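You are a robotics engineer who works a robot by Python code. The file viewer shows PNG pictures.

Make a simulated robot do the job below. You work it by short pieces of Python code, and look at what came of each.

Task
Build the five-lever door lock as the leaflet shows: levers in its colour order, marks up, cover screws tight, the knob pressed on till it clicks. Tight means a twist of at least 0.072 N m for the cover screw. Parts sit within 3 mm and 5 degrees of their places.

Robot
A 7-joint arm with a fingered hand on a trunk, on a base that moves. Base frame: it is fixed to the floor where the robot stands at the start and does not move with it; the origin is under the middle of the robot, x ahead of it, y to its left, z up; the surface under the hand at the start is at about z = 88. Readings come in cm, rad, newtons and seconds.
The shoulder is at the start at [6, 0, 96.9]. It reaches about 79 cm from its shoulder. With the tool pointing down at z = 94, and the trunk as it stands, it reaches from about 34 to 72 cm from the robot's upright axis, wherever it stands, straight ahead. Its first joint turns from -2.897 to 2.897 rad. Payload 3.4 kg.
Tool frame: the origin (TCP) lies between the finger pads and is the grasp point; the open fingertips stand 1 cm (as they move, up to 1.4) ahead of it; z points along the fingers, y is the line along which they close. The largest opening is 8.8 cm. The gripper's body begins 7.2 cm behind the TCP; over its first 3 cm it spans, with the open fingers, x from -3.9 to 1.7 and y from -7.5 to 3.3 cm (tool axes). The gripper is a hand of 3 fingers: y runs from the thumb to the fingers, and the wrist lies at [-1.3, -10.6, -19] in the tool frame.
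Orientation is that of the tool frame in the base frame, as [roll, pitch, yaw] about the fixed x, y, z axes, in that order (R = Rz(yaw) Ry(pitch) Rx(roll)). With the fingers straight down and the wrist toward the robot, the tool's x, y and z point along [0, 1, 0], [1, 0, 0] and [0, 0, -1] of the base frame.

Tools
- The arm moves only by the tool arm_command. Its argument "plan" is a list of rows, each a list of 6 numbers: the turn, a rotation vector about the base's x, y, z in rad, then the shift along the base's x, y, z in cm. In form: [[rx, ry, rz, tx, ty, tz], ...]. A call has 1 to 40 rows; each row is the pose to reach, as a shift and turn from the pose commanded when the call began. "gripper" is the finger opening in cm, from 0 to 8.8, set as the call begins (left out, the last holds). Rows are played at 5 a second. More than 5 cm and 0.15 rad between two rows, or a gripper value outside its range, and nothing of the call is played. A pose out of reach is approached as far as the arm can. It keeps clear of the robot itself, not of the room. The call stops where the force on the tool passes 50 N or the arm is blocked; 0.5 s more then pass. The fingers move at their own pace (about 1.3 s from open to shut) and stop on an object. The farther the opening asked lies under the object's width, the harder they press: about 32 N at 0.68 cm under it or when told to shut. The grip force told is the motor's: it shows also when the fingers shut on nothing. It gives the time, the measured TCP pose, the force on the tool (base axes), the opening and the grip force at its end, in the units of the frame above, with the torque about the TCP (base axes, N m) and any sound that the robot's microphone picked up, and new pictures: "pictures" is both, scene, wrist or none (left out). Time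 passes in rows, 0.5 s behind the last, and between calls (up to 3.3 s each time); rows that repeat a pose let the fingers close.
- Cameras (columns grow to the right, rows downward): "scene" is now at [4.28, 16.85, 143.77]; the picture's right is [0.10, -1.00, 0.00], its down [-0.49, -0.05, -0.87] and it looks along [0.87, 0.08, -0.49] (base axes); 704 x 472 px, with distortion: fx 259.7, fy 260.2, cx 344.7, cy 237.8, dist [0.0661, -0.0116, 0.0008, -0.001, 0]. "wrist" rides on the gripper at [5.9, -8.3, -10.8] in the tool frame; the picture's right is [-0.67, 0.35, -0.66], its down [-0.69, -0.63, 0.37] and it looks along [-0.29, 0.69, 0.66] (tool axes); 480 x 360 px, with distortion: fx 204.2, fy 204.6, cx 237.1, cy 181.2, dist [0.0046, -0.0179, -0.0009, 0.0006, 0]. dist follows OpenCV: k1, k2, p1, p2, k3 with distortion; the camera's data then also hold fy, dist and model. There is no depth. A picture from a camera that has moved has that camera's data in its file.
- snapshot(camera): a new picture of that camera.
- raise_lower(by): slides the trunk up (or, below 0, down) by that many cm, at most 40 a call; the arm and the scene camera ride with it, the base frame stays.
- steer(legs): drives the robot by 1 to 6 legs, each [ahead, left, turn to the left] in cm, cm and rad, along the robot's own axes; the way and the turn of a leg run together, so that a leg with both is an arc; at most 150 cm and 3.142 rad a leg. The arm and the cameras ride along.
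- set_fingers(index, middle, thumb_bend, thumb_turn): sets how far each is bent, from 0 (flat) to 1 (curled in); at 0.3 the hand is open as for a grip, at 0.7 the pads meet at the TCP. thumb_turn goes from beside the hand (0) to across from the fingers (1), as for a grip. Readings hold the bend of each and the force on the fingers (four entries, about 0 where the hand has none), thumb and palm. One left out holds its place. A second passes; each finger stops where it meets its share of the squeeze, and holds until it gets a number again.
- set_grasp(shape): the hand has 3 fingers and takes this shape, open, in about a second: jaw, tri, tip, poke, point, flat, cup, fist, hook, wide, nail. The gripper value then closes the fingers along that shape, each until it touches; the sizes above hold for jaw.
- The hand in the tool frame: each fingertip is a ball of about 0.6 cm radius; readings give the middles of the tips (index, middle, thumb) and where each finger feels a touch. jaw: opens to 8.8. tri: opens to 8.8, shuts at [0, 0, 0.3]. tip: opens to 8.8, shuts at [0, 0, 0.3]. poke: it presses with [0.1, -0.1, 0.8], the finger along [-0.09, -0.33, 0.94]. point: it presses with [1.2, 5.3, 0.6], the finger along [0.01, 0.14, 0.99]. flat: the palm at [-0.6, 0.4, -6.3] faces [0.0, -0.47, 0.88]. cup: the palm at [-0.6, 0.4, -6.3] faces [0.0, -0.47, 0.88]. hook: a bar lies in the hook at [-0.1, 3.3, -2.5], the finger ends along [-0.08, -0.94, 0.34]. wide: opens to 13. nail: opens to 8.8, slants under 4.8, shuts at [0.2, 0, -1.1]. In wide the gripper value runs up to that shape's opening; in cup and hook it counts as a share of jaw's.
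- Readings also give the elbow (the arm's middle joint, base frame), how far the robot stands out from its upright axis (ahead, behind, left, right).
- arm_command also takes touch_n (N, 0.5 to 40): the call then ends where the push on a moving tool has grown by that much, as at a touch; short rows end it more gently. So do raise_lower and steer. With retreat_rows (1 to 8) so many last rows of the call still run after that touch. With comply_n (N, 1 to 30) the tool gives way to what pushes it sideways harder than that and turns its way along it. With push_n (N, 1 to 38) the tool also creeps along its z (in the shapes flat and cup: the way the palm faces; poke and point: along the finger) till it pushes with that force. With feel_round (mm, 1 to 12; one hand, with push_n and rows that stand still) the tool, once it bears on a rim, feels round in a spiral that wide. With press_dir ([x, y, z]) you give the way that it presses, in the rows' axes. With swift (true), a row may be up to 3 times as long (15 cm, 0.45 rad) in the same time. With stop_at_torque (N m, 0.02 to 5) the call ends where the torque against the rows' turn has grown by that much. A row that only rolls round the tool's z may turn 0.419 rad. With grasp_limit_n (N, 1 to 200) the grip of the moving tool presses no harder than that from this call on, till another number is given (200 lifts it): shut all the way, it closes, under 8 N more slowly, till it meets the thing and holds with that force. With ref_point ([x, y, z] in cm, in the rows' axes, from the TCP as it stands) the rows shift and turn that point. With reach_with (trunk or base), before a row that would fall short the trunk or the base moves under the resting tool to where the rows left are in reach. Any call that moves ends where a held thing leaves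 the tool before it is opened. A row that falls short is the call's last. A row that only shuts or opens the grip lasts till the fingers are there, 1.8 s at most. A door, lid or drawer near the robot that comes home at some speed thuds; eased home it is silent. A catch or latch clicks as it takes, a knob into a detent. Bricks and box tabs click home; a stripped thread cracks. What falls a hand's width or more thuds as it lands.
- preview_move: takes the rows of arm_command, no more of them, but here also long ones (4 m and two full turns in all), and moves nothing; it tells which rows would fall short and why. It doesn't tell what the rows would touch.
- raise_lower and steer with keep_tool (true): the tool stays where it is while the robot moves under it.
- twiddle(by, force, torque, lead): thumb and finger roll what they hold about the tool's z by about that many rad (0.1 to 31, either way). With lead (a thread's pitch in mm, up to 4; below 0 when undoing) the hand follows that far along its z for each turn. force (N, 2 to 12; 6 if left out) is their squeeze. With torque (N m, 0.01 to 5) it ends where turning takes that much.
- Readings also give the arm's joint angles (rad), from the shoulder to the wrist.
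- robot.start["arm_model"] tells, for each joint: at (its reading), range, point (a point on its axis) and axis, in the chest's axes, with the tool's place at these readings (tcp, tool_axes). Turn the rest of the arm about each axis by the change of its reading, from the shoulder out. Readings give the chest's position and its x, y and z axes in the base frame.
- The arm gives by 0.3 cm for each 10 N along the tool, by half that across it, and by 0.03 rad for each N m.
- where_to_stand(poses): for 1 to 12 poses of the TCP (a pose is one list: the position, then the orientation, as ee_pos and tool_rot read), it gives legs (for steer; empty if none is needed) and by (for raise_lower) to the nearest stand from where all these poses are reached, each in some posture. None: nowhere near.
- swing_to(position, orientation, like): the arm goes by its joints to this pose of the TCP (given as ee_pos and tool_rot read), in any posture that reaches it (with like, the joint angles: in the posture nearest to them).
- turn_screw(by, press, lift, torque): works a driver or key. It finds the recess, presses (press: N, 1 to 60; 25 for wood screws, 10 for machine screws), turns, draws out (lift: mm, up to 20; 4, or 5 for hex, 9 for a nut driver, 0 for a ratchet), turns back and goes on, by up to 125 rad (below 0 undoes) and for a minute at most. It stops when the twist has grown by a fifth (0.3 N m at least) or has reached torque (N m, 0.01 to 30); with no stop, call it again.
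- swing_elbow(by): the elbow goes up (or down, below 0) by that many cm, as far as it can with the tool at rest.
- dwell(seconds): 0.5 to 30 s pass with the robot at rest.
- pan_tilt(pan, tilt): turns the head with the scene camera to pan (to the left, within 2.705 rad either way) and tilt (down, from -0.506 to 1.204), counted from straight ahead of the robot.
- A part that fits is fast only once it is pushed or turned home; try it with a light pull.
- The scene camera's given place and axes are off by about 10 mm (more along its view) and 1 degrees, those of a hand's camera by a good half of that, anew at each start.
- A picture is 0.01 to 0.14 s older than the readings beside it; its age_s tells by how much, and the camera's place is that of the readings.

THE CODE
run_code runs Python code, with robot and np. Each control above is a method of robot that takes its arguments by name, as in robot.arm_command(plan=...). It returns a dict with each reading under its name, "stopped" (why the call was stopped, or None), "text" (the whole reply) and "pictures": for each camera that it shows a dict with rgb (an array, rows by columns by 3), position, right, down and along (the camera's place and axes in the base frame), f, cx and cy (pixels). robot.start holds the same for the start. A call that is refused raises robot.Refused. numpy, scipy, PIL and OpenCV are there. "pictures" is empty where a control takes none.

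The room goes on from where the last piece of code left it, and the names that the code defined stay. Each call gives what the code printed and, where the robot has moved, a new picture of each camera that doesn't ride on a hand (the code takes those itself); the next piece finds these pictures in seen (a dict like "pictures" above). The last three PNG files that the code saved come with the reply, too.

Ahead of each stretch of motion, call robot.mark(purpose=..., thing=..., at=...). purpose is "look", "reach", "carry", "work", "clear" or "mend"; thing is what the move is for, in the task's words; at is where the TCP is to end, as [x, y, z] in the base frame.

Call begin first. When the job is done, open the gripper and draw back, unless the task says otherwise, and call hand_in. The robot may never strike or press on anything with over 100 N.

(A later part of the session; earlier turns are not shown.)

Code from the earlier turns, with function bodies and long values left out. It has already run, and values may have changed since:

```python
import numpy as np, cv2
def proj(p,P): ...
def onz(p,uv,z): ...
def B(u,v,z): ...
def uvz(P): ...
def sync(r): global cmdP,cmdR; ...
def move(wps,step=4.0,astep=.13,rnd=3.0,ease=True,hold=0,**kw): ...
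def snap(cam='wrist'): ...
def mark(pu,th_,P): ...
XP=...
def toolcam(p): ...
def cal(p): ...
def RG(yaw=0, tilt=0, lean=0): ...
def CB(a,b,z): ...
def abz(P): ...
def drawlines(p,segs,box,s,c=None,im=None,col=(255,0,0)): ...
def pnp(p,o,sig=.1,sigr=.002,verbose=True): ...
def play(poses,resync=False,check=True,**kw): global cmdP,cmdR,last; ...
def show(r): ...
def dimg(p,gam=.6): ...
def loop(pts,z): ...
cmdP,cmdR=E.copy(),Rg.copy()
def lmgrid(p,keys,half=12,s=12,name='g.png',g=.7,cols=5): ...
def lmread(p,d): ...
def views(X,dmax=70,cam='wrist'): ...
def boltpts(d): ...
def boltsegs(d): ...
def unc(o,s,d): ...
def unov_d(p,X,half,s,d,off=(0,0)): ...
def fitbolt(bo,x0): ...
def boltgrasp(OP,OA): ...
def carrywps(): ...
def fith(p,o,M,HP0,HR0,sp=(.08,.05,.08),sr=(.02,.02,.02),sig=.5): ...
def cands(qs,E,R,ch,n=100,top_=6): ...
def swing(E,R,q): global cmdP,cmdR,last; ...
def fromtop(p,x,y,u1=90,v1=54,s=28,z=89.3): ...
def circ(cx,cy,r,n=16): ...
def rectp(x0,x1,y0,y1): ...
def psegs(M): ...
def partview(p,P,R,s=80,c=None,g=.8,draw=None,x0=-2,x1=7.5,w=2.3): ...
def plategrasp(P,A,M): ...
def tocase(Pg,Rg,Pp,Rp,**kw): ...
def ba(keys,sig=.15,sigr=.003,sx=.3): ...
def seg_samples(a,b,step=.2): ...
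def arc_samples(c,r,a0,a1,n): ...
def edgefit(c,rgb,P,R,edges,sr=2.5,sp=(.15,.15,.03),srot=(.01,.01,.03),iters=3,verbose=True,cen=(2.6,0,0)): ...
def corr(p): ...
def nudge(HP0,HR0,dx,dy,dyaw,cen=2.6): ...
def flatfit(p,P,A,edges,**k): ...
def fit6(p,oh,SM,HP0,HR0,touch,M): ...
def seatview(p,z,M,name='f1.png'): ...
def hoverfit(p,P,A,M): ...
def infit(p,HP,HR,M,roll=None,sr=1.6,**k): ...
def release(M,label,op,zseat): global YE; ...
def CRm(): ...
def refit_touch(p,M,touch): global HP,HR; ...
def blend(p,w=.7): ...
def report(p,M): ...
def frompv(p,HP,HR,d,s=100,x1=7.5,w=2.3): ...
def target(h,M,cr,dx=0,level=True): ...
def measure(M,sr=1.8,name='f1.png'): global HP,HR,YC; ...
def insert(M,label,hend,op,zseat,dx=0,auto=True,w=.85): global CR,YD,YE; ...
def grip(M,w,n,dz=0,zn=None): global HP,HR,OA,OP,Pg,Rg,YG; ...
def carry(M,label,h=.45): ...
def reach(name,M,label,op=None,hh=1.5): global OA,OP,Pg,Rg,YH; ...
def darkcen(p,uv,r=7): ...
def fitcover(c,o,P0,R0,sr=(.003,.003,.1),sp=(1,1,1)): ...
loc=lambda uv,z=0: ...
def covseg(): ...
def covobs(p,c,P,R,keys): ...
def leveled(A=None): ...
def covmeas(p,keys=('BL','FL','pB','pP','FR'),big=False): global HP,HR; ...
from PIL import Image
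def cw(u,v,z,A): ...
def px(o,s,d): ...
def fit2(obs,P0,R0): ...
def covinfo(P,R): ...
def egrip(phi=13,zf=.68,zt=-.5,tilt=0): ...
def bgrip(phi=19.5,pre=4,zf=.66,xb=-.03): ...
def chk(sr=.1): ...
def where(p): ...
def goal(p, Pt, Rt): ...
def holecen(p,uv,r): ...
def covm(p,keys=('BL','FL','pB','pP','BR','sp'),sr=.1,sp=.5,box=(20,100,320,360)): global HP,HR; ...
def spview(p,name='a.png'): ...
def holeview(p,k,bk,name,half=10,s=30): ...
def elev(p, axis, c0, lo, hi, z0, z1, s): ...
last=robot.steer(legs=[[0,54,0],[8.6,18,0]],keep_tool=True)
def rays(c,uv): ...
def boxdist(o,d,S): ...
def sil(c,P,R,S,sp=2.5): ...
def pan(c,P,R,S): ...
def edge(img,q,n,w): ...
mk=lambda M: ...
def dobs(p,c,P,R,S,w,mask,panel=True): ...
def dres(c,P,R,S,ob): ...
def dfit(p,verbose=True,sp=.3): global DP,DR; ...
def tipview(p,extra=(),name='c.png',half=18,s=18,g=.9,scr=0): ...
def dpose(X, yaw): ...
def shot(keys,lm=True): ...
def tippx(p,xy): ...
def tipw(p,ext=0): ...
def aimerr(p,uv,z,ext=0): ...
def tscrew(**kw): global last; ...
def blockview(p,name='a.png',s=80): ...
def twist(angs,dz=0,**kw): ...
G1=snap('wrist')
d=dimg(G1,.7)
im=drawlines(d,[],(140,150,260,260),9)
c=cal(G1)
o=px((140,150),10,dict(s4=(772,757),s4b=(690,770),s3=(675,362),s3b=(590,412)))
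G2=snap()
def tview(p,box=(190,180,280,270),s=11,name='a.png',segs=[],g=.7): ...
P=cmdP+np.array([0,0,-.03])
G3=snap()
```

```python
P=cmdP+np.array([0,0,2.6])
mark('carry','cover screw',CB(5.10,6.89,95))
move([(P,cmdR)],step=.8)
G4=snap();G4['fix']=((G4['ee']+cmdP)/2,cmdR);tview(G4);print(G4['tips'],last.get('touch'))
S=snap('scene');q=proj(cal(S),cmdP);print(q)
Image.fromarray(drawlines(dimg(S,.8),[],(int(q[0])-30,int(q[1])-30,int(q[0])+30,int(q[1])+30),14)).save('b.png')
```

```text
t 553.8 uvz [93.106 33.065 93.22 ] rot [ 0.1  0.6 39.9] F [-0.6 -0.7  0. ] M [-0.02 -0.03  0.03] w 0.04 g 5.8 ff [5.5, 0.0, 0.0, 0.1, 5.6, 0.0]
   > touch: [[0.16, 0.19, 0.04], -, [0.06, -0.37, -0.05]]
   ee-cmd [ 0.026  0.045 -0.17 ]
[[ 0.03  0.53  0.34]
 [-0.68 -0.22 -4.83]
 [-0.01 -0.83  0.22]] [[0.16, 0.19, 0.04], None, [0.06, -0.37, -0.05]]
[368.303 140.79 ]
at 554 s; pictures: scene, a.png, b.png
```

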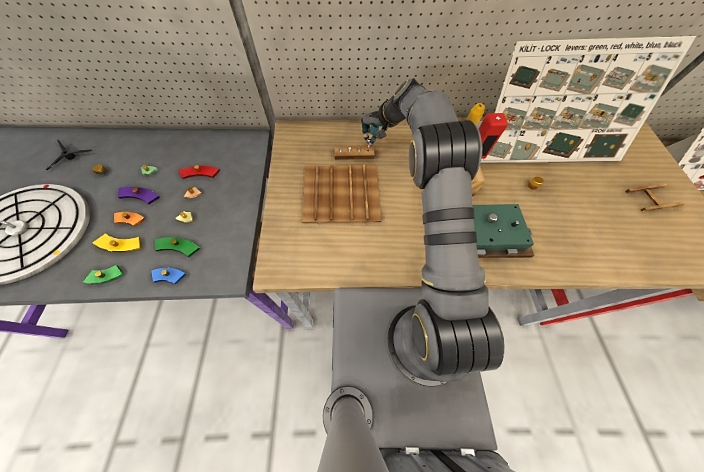

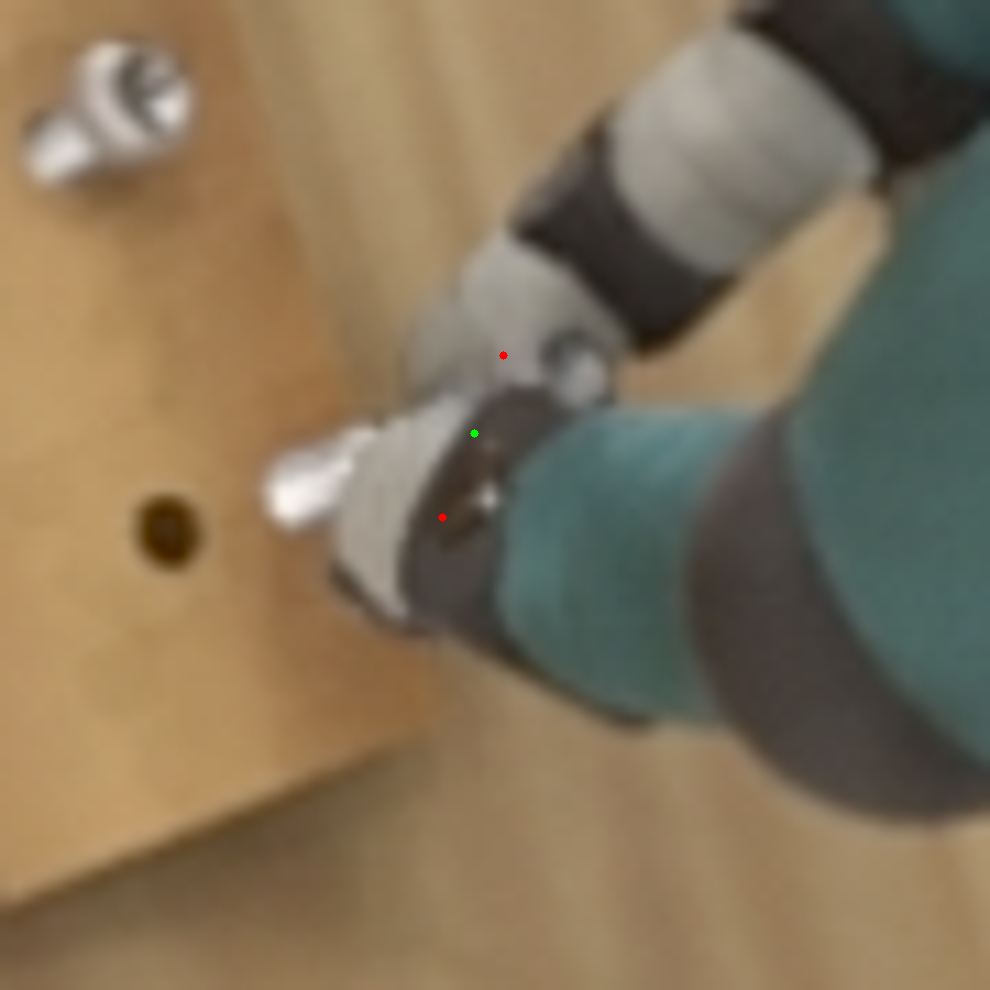

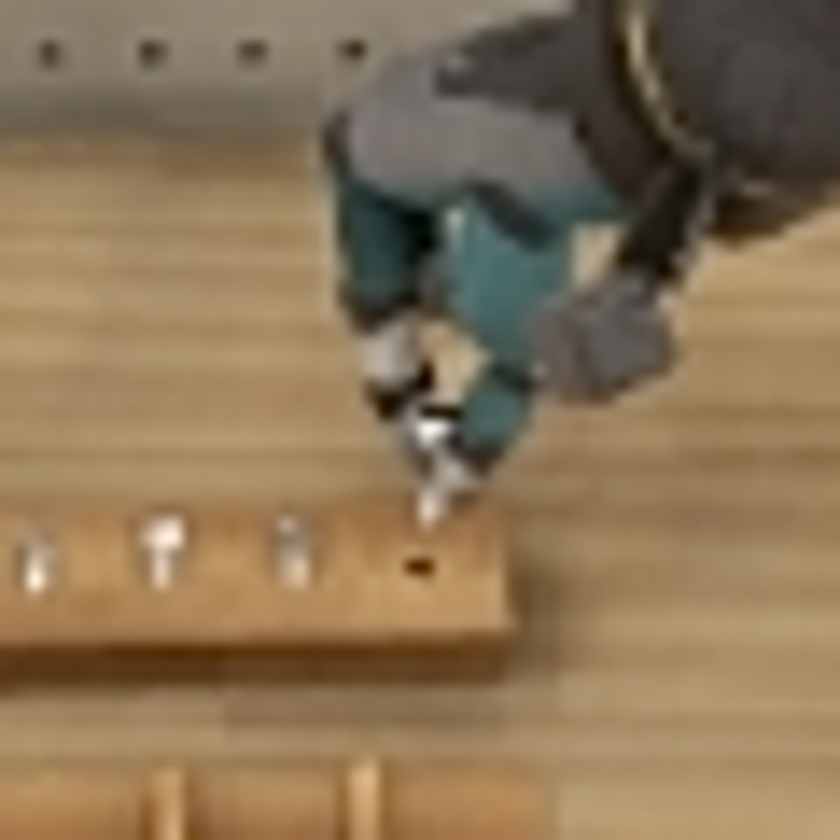

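```python
tc=toolcam(G4)
o=px((190,180),11,dict(tip=(297,495),head=(565,385),hole=(168,532)))
for z in [1.2,1.4,1.6,1.8,2.0,2.2,2.4]: print(z,onz(tc,o['tip'],z))
for z in [-.2,-.3,-.4,-.5,-.6]: print(z,onz(tc,o['head'],z))
print(uvz(onz(cal(G4),o['hole'],89.45)))
Image.fromarray(drawlines(dimg(G4,.6),[],(205,200,255,245),22)).save('a.png')
```

```text
1.2 [ 0.492 -0.767  1.2  ]
1.4 [ 0.403 -0.639  1.4  ]
1.6 [ 0.314 -0.511  1.6  ]
1.8 [ 0.225 -0.383  1.8  ]
2.0 [ 0.136 -0.255  2.   ]
2.2 [ 0.047 -0.127  2.2  ]
2.4 [-0.042  0.     2.4  ]
-0.2 [-0.176  0.256 -0.2  ]
-0.3 [-0.119  0.173 -0.3  ]
-0.4 [-0.062  0.091 -0.4  ]
-0.5 [-0.005  0.008 -0.5  ]
-0.6 [ 0.052 -0.075 -0.6  ]
[92.995 33.089 89.45 ]
at 554 s; pictures: a.png
```

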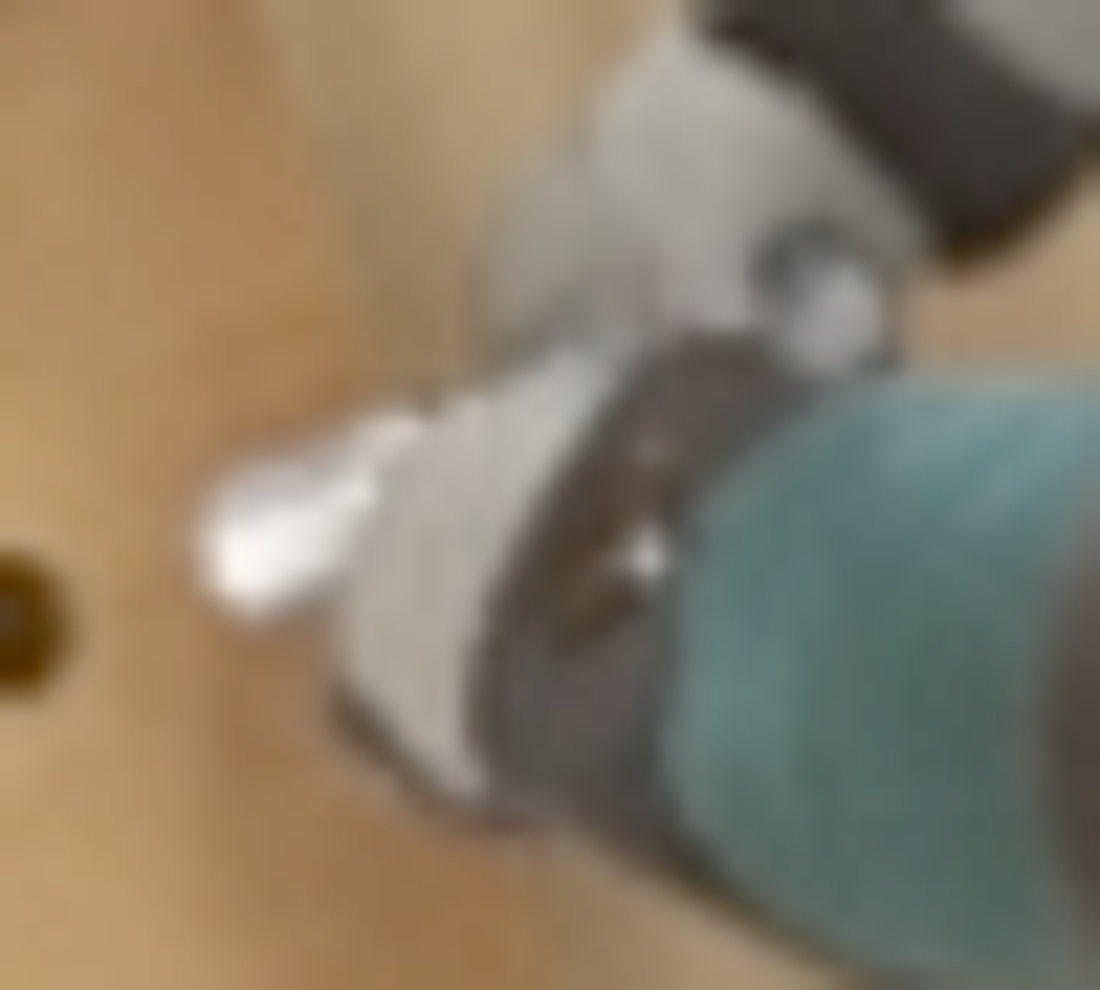

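```python
ST=np.array([0.04,-0.12,2.2])
def spose(X,yaw=40,R=None):
    R=RG(yaw) if R is None else R
    return X-R@ST,R
T=spose(XP['kBL']+np.array([0,0,.55]))
mark('carry','cover screw',T[0])
move([(B(91,31,98),RG(40)),(T[0]+np.array([0,0,4.0])+B(1.5,1.5,0),RG(40)),T],step=3.6)
G5=snap();G5['fix']=((G5['ee']+cmdP)/2,cmdR);tview(G5);print(G5['tips'],last.get('touch'))
Image.fromarray(cv2.resize(dimg(G5,.7)['rgb'],None,fx=2.5,fy=2.5,interpolation=cv2.INTER_CUBIC)).save('b.png')
print((proj(cal(G5),XP['kBL'])+.5-np.array([190,180]))*11)
```

```text
t 557.0 uvz [68.193  8.792 95.76 ] rot [ 0.1  0.5 40.1] F [0.3 0.6 0.7] M [0.01 0.01 0.02] w 0.14 g 6.1 ff [5.6, 0.0, 0.1, 0.0, 5.8, 0.0]
   > touch: [[0.08, 0.28, -0.02], -, [0.12, -0.35, 0.0]]
   ee-cmd [ 0.061  0.061 -0.05 ]
[[ 0.03  0.53  0.34]
 [-0.68 -0.22 -4.83]
 [ 0.03 -0.75  0.18]] [[0.08, 0.28, -0.02], None, [0.12, -0.35, 0.0]]
[253.576 517.069]
at 557 s; pictures: scene, a.png, b.png
```

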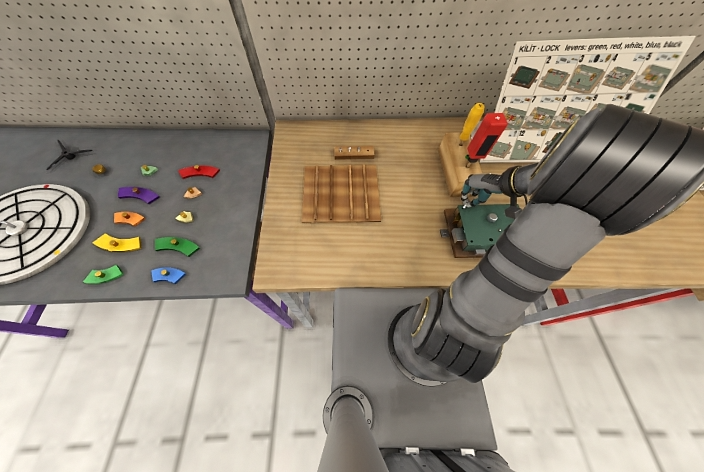

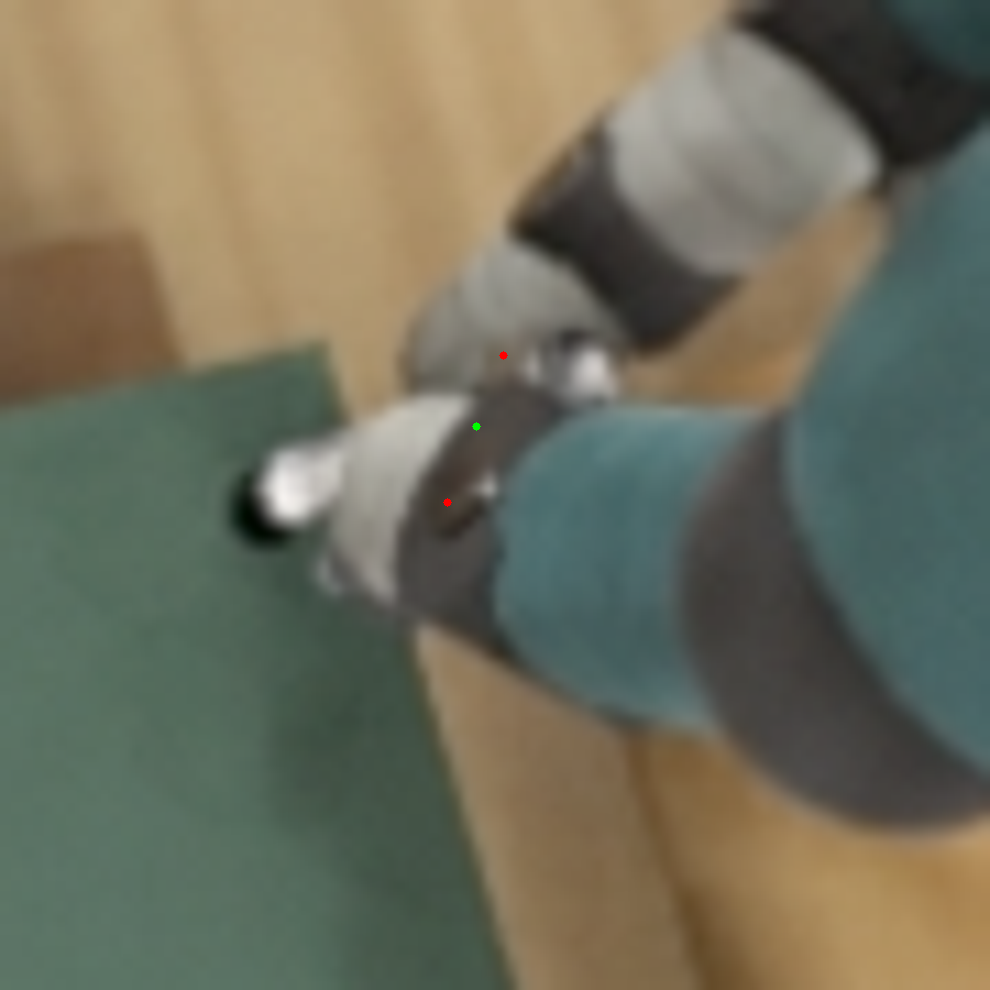

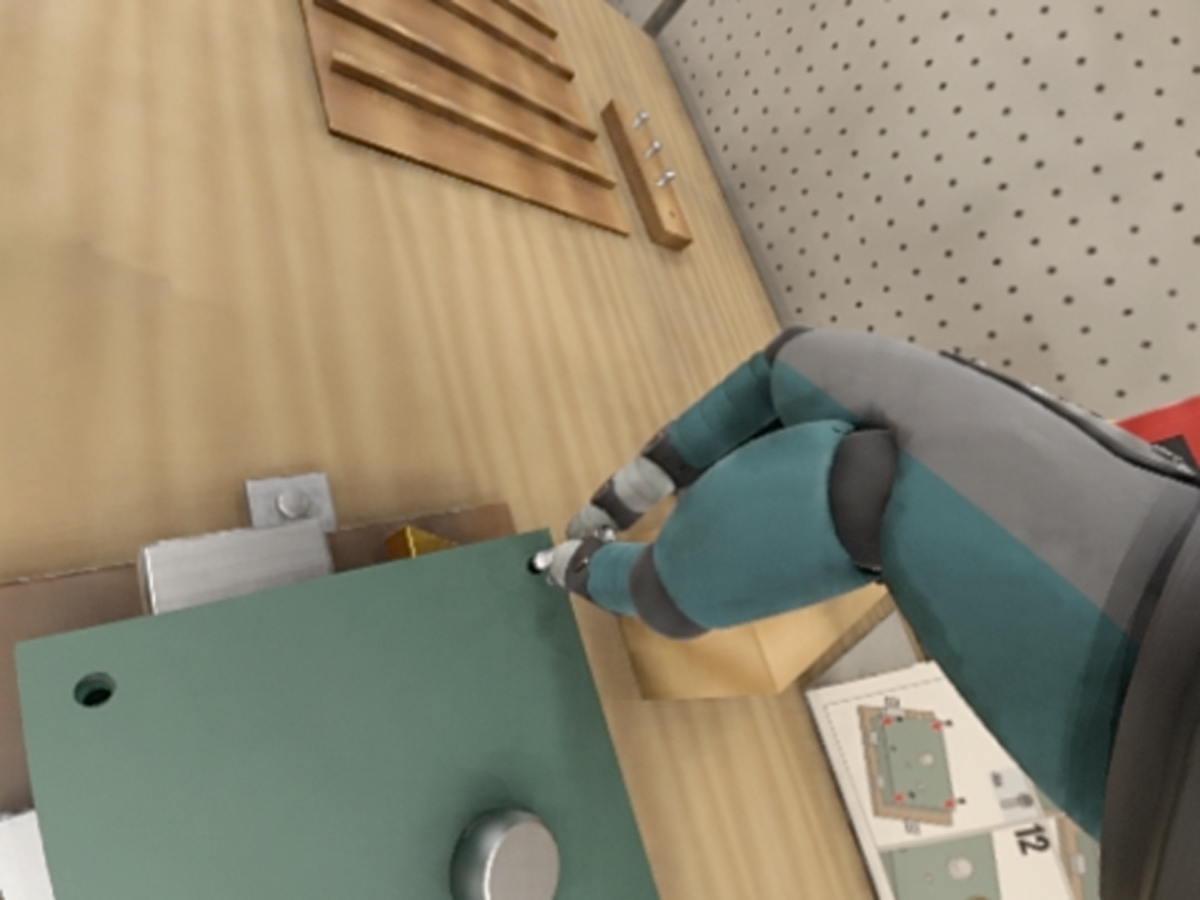

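```python
Image.fromarray(drawlines(dimg(G5,.6),[],(205,212,235,238),36)).save('a.png')
lmgrid(G5,['kFL','kBL','kbt','tabL'],half=14,s=10,cols=4,name='b.png')
S=snap('scene');q=proj(cal(S),XP['kBL']);print(q)
Image.fromarray(drawlines(dimg(S,.8),[],(int(q[0])-20,int(q[1])-25,int(q[0])+20,int(q[1])+15),22)).save('c.png')
```

```text
[462.332 208.422]
at 557 s; pictures: a.png, b.png, c.png
```

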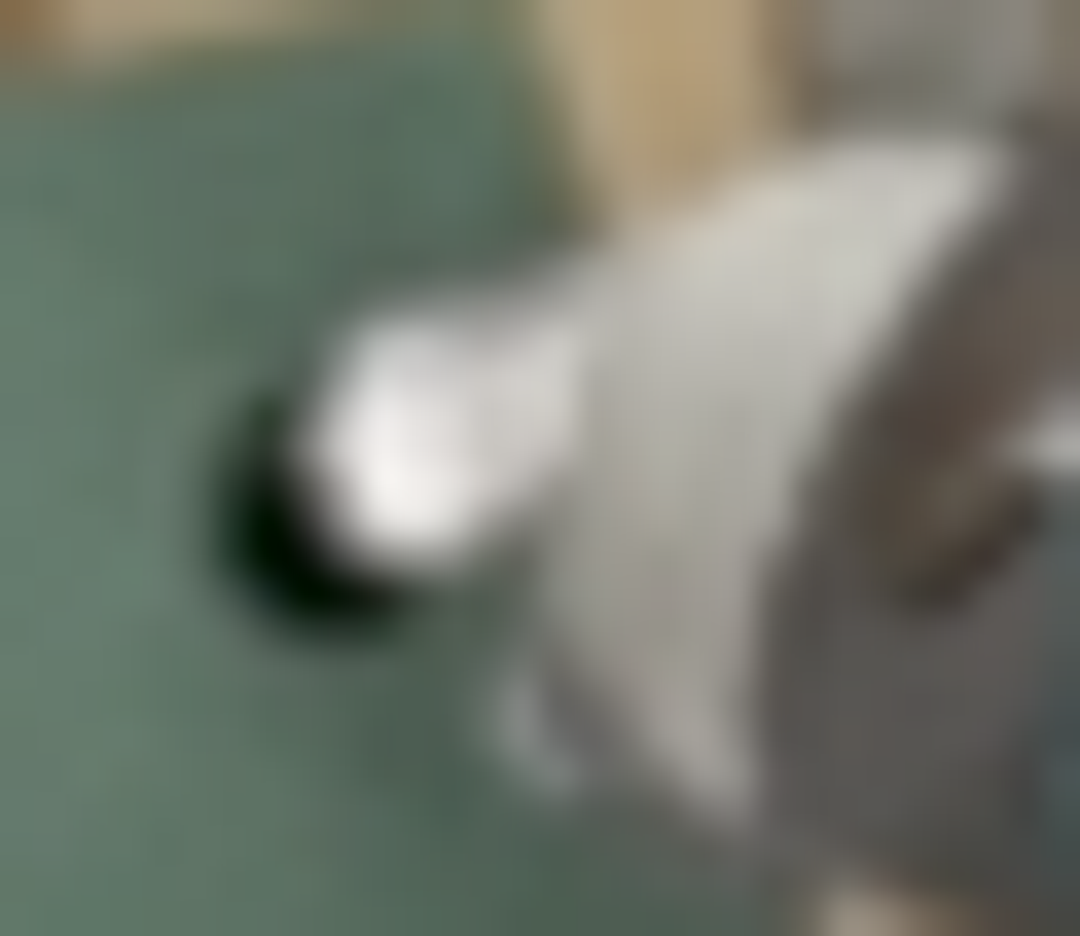

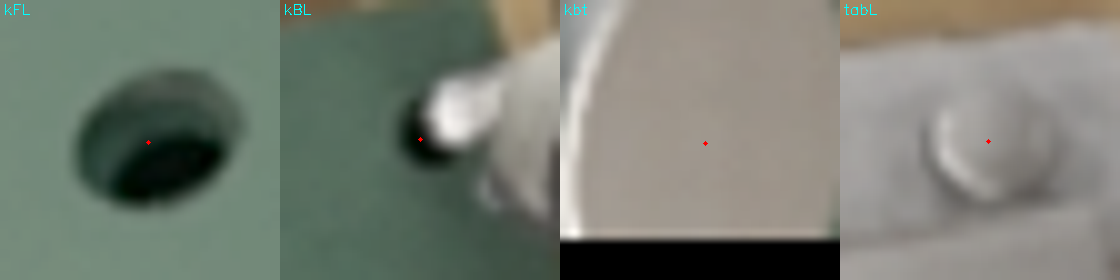

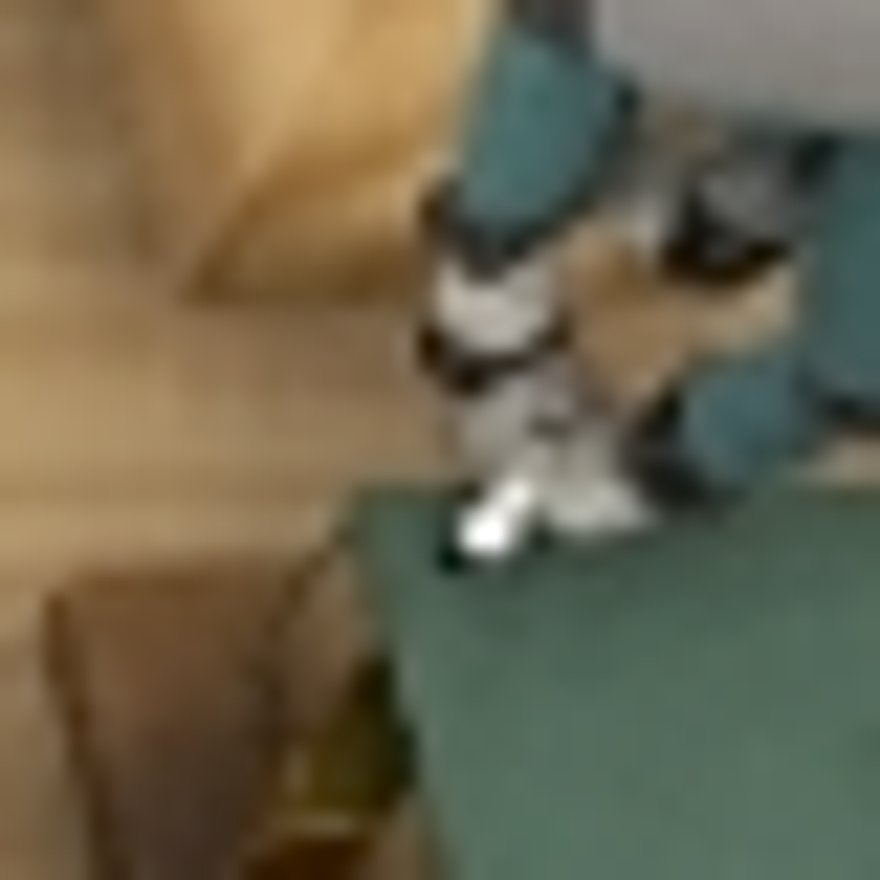

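```python
o=lmread(G5,dict(kFL=(160,138),tabL=(992,141)));o.update(px((205,212),36,dict(kBL=(345,505))))
pnp(G5,o);P,R=G5['fix'];print(uvz(P-cmdP))
tp=px((205,212),36,dict(t=(425,440)))['t'];Hh=onz(cal(G5),o['kBL'],93.06)
cs=cal(S);print(px((442,183),22,dict(tip=(487,530),hole=(470,550))),proj(cs,XP['kBL']))
for z in [1.8,2.0,2.2,2.4]:
    t=onz(toolcam(G5),tp,z);w=P+R@t;print(z,t,uvz(w-Hh),proj(cs,w)-proj(cs,Hh))
```

```text
pnp [-0.046 -0.039 -0.073] [ 0.036 -0.029 -0.083] {'kFL': [-0.1, -0.0], 'tabL': [0.8, -0.4], 'kBL': [-0.5, 0.5]}
[ 0.015  0.023 -0.123]
{'tip': array([463.659, 206.614]), 'hole': array([462.886, 207.523])} [462.332 208.422]
1.8 [ 0.272 -0.344  1.8  ] [-0.378  0.03   0.83 ] [ 1.455 -0.538]
2.0 [ 0.184 -0.215  2.   ] [-0.225  0.045  0.629] [ 0.966 -0.6  ]
2.2 [ 0.096 -0.087  2.2  ] [-0.071  0.06   0.428] [ 0.48  -0.662]
2.4 [0.008 0.042 2.4  ] [0.082 0.075 0.226] [-0.003 -0.723]
at 557 s; pictures: none, as the robot has not moved
```

```python
ST=np.array([0.11,-0.11,2.17])
P0=cmdP+B(.09,-.055,0)
ps=[(P0+np.array([0,0,-dz]),cmdR) for dz in [.1,.25,.4,.55,.7,.85,1.0,1.15,1.3,1.45]]
play(ps,touch_n=2.0)
G6=snap();G6['fix']=((G6['ee']+cmdP)/2,cmdR);tview(G6);print(G6['tips'],last.get('touch'),uvz(cmdP))
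lmgrid(G6,['kFL','kBL','tabL'],half=14,s=12,cols=3,name='b.png')
```

```text
t 559.1 uvz [68.141  8.73  95.1  ] rot [ 0.1  0.5 40.1] F [ 0.2 -0.   1.1] M [ 0.01  0.02 -0.03] w 0.14 g 6.4 ff [5.8, 0.0, 0.1, 0.1, 6.0, 0.1]
   > touch: [[0.1, 0.21, 0.06], -, [0.07, -0.29, 0.06]]
   > stopped in row 8: the force on the tool changed by as much as was asked
   ee-cmd [-0.08   0.054  0.   ]
[[ 0.03  0.53  0.34]
 [-0.68 -0.22 -4.83]
 [ 0.03 -0.75  0.18]] [[0.1, 0.21, 0.06], None, [0.07, -0.29, 0.06]] [68.222  8.676 95.1  ]
at 559 s; pictures: scene, a.png, b.png
```

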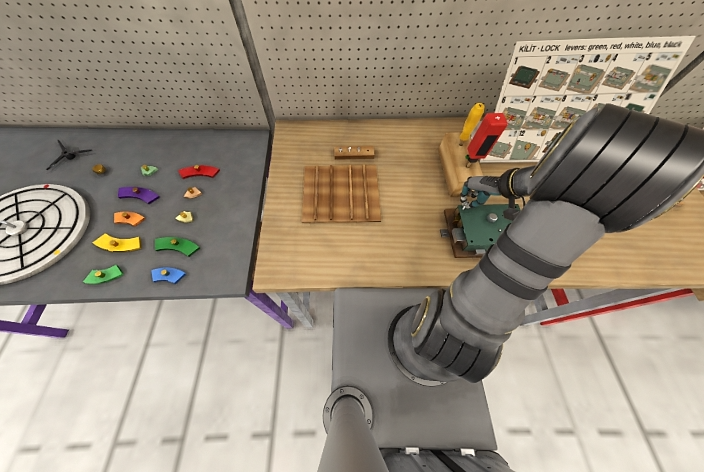

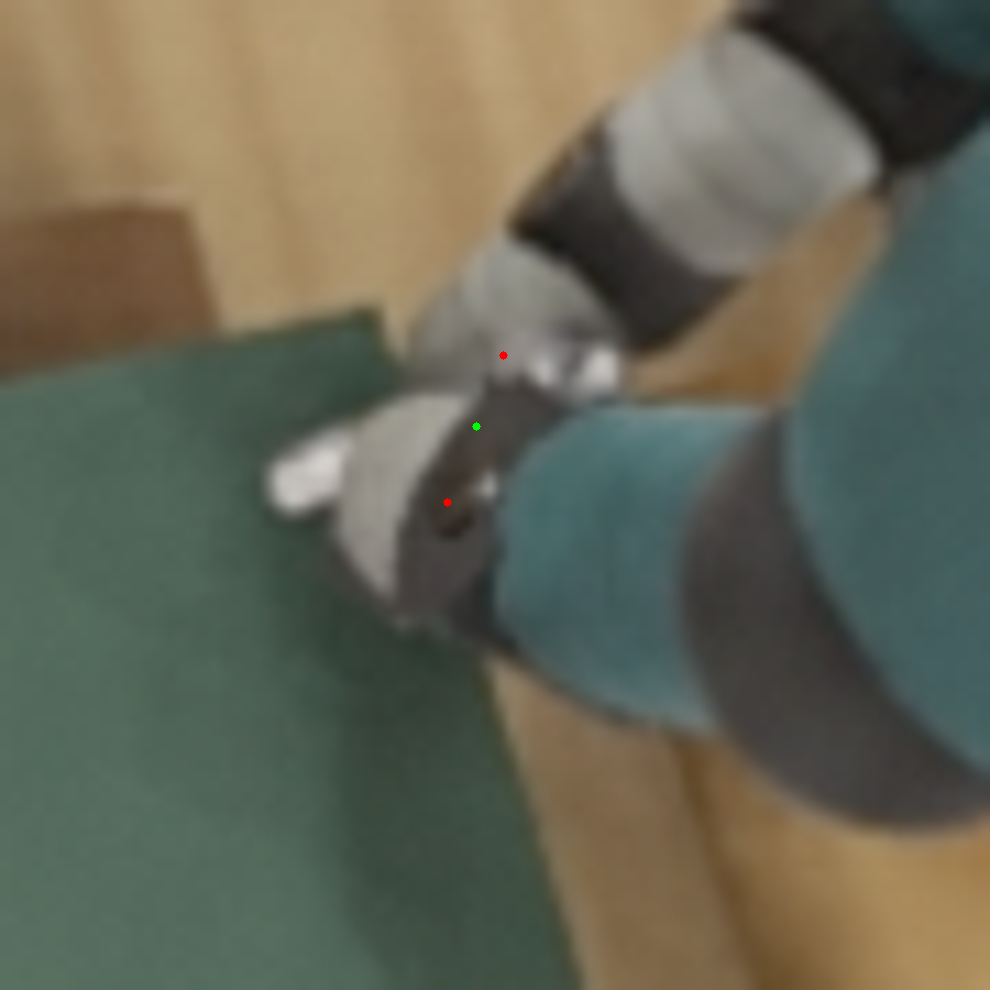

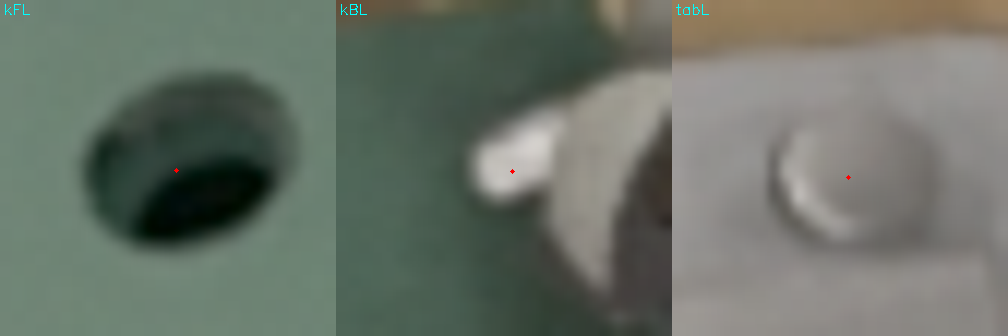

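```python
mark('work','cover screw',cmdP)
play([(cmdP,cmdR)]*5,push_n=2.0)
G7=snap();G7['fix']=(G7['ee'],cmdR);tview(G7);print(G7['tips'],last.get('touch'),uvz(cmdP))
lmgrid(G7,['kFL','kBL','tabL'],half=14,s=12,cols=3,name='b.png')
```

```text
t 560.2 uvz [68.178  8.764 95.08 ] rot [ 0.2  0.6 40.1] F [0.3 0.9 0.3] M [0.   0.02 0.  ] w 0.1 g 6.0 ff [5.3, 0.0, 0.0, 0.0, 5.5, 0.1]
   > mean force: [0.06, -0.32, 1.17]
   > touch: [[0.14, 0.17, 0.06], -, [0.02, -0.33, 0.21]]
   ee-cmd [0. 0. 0.]
[[ 0.14  0.37  0.3 ]
 [-0.68 -0.22 -4.83]
 [-0.02 -0.83  0.19]] [[0.14, 0.17, 0.06], None, [0.02, -0.33, 0.21]] [68.178  8.764 95.08 ]
at 560 s; pictures: scene, a.png, b.png
```

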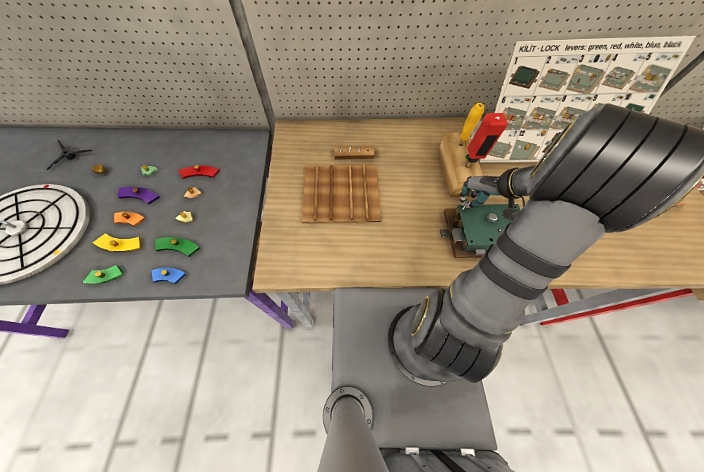

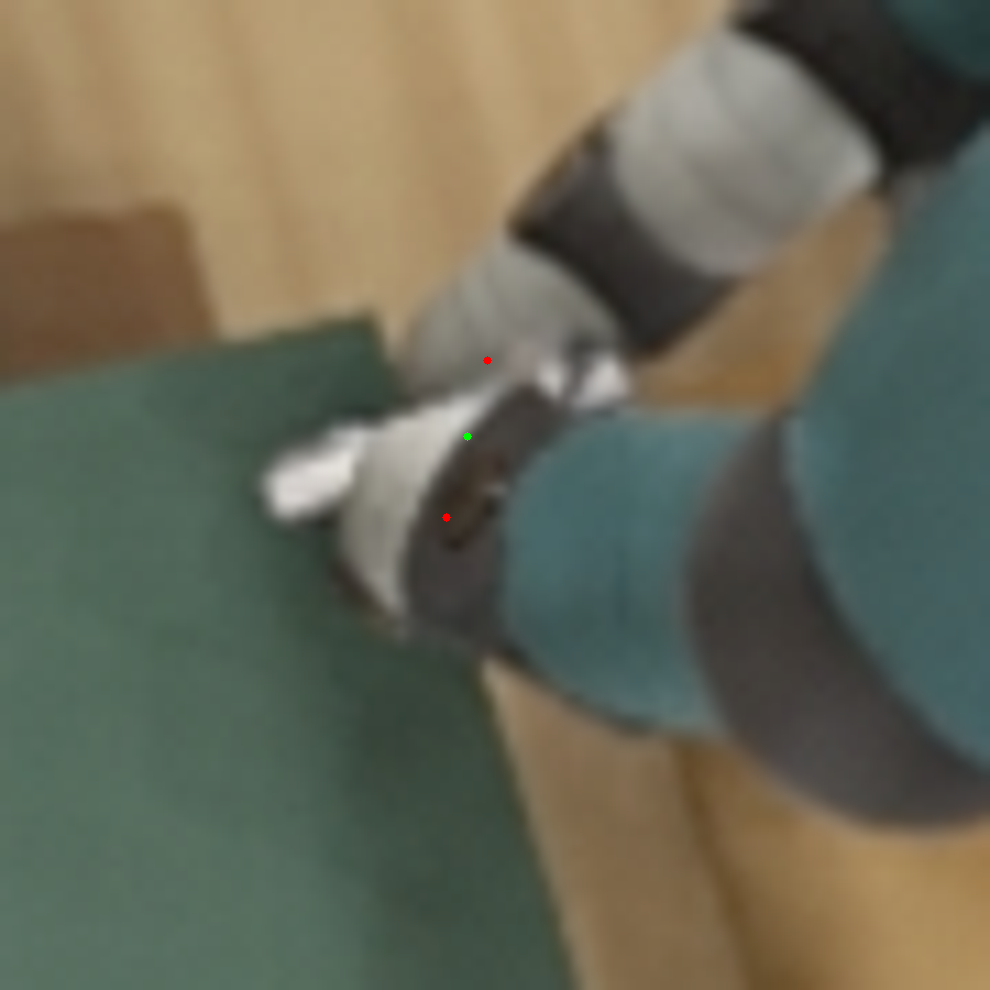

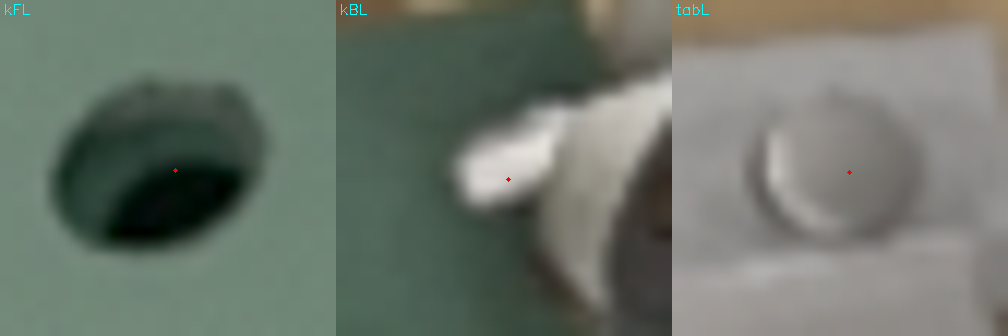

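```python
def twid(**kw):
    global last
    last=robot.twiddle(**kw);sync(last);show(last);print('TEXT:',[l for l in last['text'].split('\n') if not any(l.startswith(k) for k in('time_s','ee_pos','tool_rot','ft_force','wrist_torque','width','grip_force','shape','bend','joint','elbow','trunk','robot x','stands','chest','head pan'))])
twid(by=9.5,force=5,lead=0.8)
G8=snap();G8['fix']=(G8['ee'],cmdR);tview(G8);print(G8['tips'],last.get('touch'),uvz(cmdP))
```

```text
t 565.2 uvz [68.218  8.818 94.86 ] rot [ 0.2  0.5 40. ] F [ 0.6  1.1 -0.2] M [-0.01 -0.03  0.  ] w 0.8 g 0.1 ff [0.0, 0.0, 0.0, 0.0, 0.1, 0.1]
   > fingers rolled: 0.0
   > strokes: 2
   > stopped: it turns too hard, or the strokes slip, at about 0.00 N m
TEXT: ['finger forces: [0.0, 0.0, 0.0, 0.0, 0.1, 0.1]', 'fingertips: [[-0.03, 1.03, 0.42], [-0.7, -0.18, -4.4], [-0.03, -1.06, 0.24]]', 'fingers rolled: 0.0', 'strokes: 2', 'stopped: it turns too hard, or the strokes slip, at about 0.00 N m']
[[-0.03  1.03  0.42]
 [-0.7  -0.18 -4.4 ]
 [-0.03 -1.06  0.24]] None [68.218  8.818 94.86 ]
at 565 s; pictures: scene, a.png
```

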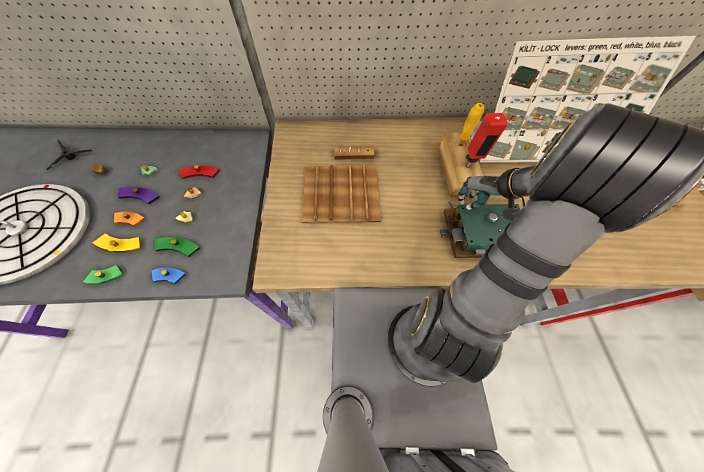

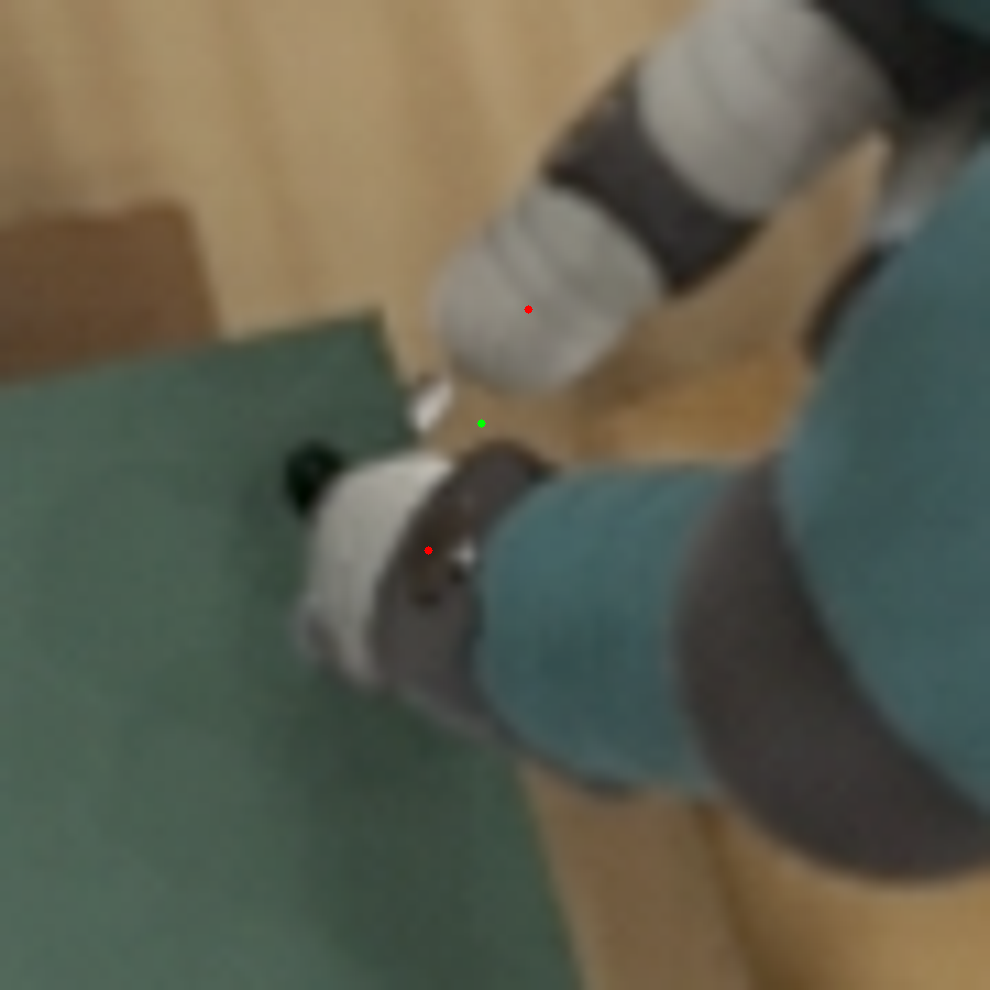

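```python
print(last['text'])
Image.fromarray(cv2.resize(dimg(G8,.7)['rgb'],None,fx=2.5,fy=2.5,interpolation=cv2.INTER_CUBIC)).save('b.png')
S=snap('scene');q=proj(cal(S),XP['kBL'])
Image.fromarray(drawlines(dimg(S,.8),[],(int(q[0])-45,int(q[1])-40,int(q[0])+45,int(q[1])+40),11)).save('c.png')
u=px((190,180),11,dict(a=(430,403)))['a']
for z in [88.3,89,89.5,90]: print(z,uvz(onz(cal(G8),u,z)),abz(onz(cal(G8),u,z)))
```

```text
time_s: 565.2
ee_pos: [65.65, 20.53, 94.86]
tool_rot: [-3.135, -0.006, 2.443]
ft_force: [0.4, 1.2, -0.2]
wrist_torque: [0.0, -0.03, 0.0]
width: 0.8
grip_force: 0.1
shape: tip
bend: [0.65, 0.96, 0.66, 1.0]
finger forces: [0.0, 0.0, 0.0, 0.0, 0.1, 0.1]
fingertips: [[-0.03, 1.03, 0.42], [-0.7, -0.18, -4.4], [-0.03, -1.06, 0.24]]
joint angles: [0.463, 0.375, -0.274, 2.035, 0.986, 0.925, -2.112]
elbow: [40.92, 25.54, 134.51]
trunk travel left (down, up): [-58.8, 0.2]
robot x, y, heading: [23.16, 28.77, 0.171]
stands out: [44.2, 28.0, 27.3, 28.3]
chest position: [23.28, 29.13, 111.52]
chest axes: [[0.9855, 0.1695, 0.0004], [-0.1695, 0.9855, -0.0002], [-0.0004, 0.0001, 1.0]]
head pan, tilt: [0.002, 1.1]
fingers rolled: 0.0
strokes: 2
stopped: it turns too hard, or the strokes slip, at about 0.00 N m
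88.3 [73.287  9.62  88.3  ] [10.383  7.745 88.3  ]
89 [72.676  9.549 89.   ] [ 9.771  7.683 89.   ]
89.5 [72.24   9.498 89.5  ] [ 9.334  7.639 89.5  ]
90 [71.804  9.448 90.   ] [ 8.897  7.595 90.   ]
at 565 s; pictures: b.png, c.png
```

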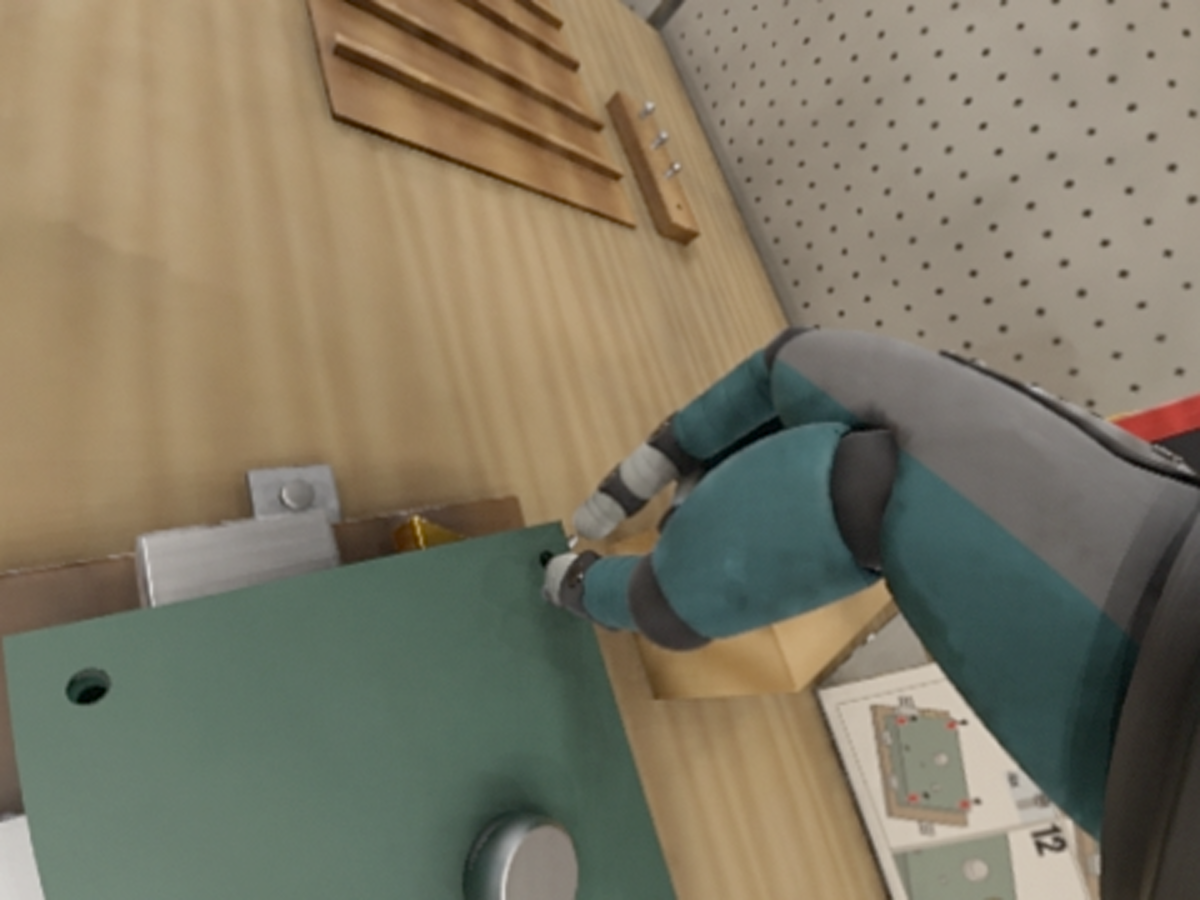

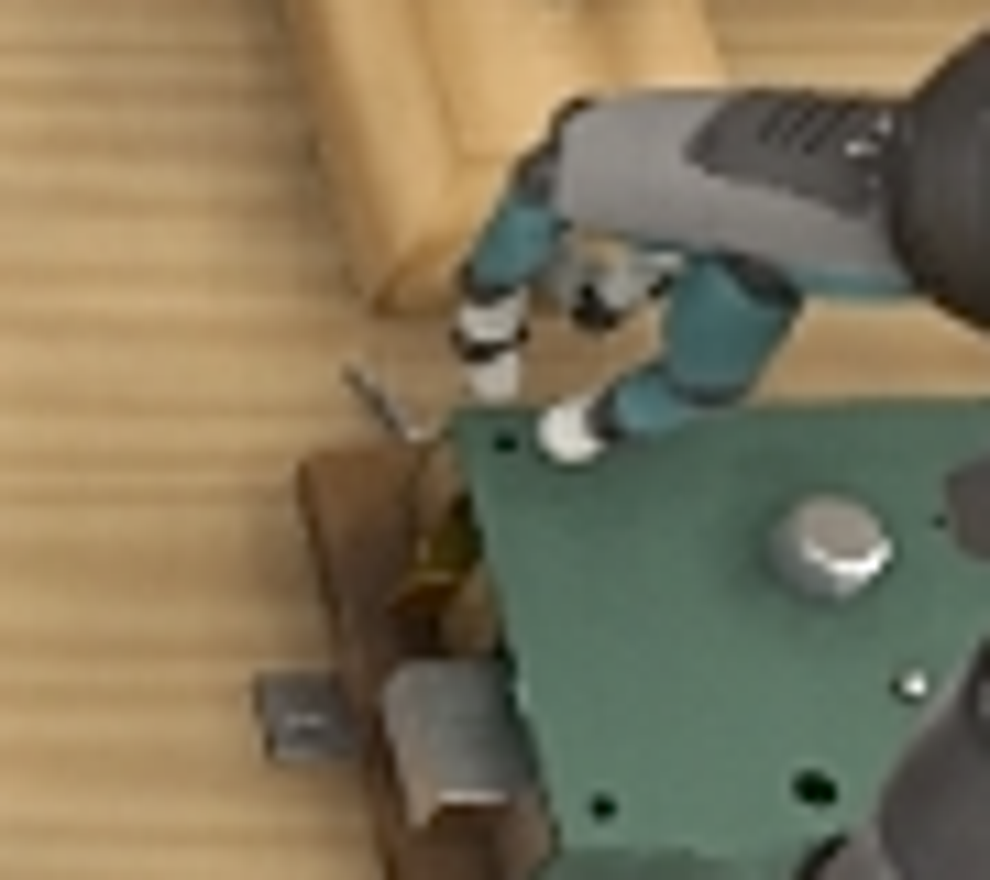

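```python
e=px((417,168),11,dict(a=(350,375),b=(420,435)))
print([uvz(onz(cal(S),e[k],88.3)) for k in e])
mark('reach','cover screw',B(93.13,36.17,90.8))
move([(cmdP+B(1.5,1.5,3),RG(40)),(B(79,17,97.5),RG(40))],step=3.6,gripper=1.8)
G9=snap();G9['fix']=((G9['ee']+cmdP)/2,cmdR)
Image.fromarray(cv2.resize(dimg(G9,.7)['rgb'],None,fx=2.5,fy=2.5,interpolation=cv2.INTER_CUBIC)).save('b.png')
q=proj(cal(G9),B(72.5,9.3,88.3));box=(int(q[0])-35,int(q[1])-30,int(q[0])+35,int(q[1])+30);print(box)
Image.fromarray(drawlines(dimg(G9,.7),[],box,14)).save('a.png')
```

```text
[array([73.549,  9.712, 88.3  ]), array([71.611,  8.226, 88.3  ])]
t 567.0 uvz [79.101 16.982 97.59 ] rot [ 0.   0.1 40.1] F [ 0.1 -0.6 -0.2] M [-0.02  0.02 -0.01] w 1.79 g 0.1 ff [0.0, 0.0, 0.1, 0.0, 0.0, 0.0]
   ee-cmd [ 0.101 -0.018  0.09 ]
(83, 340, 153, 400)
at 567 s; pictures: scene, b.png, a.png
```

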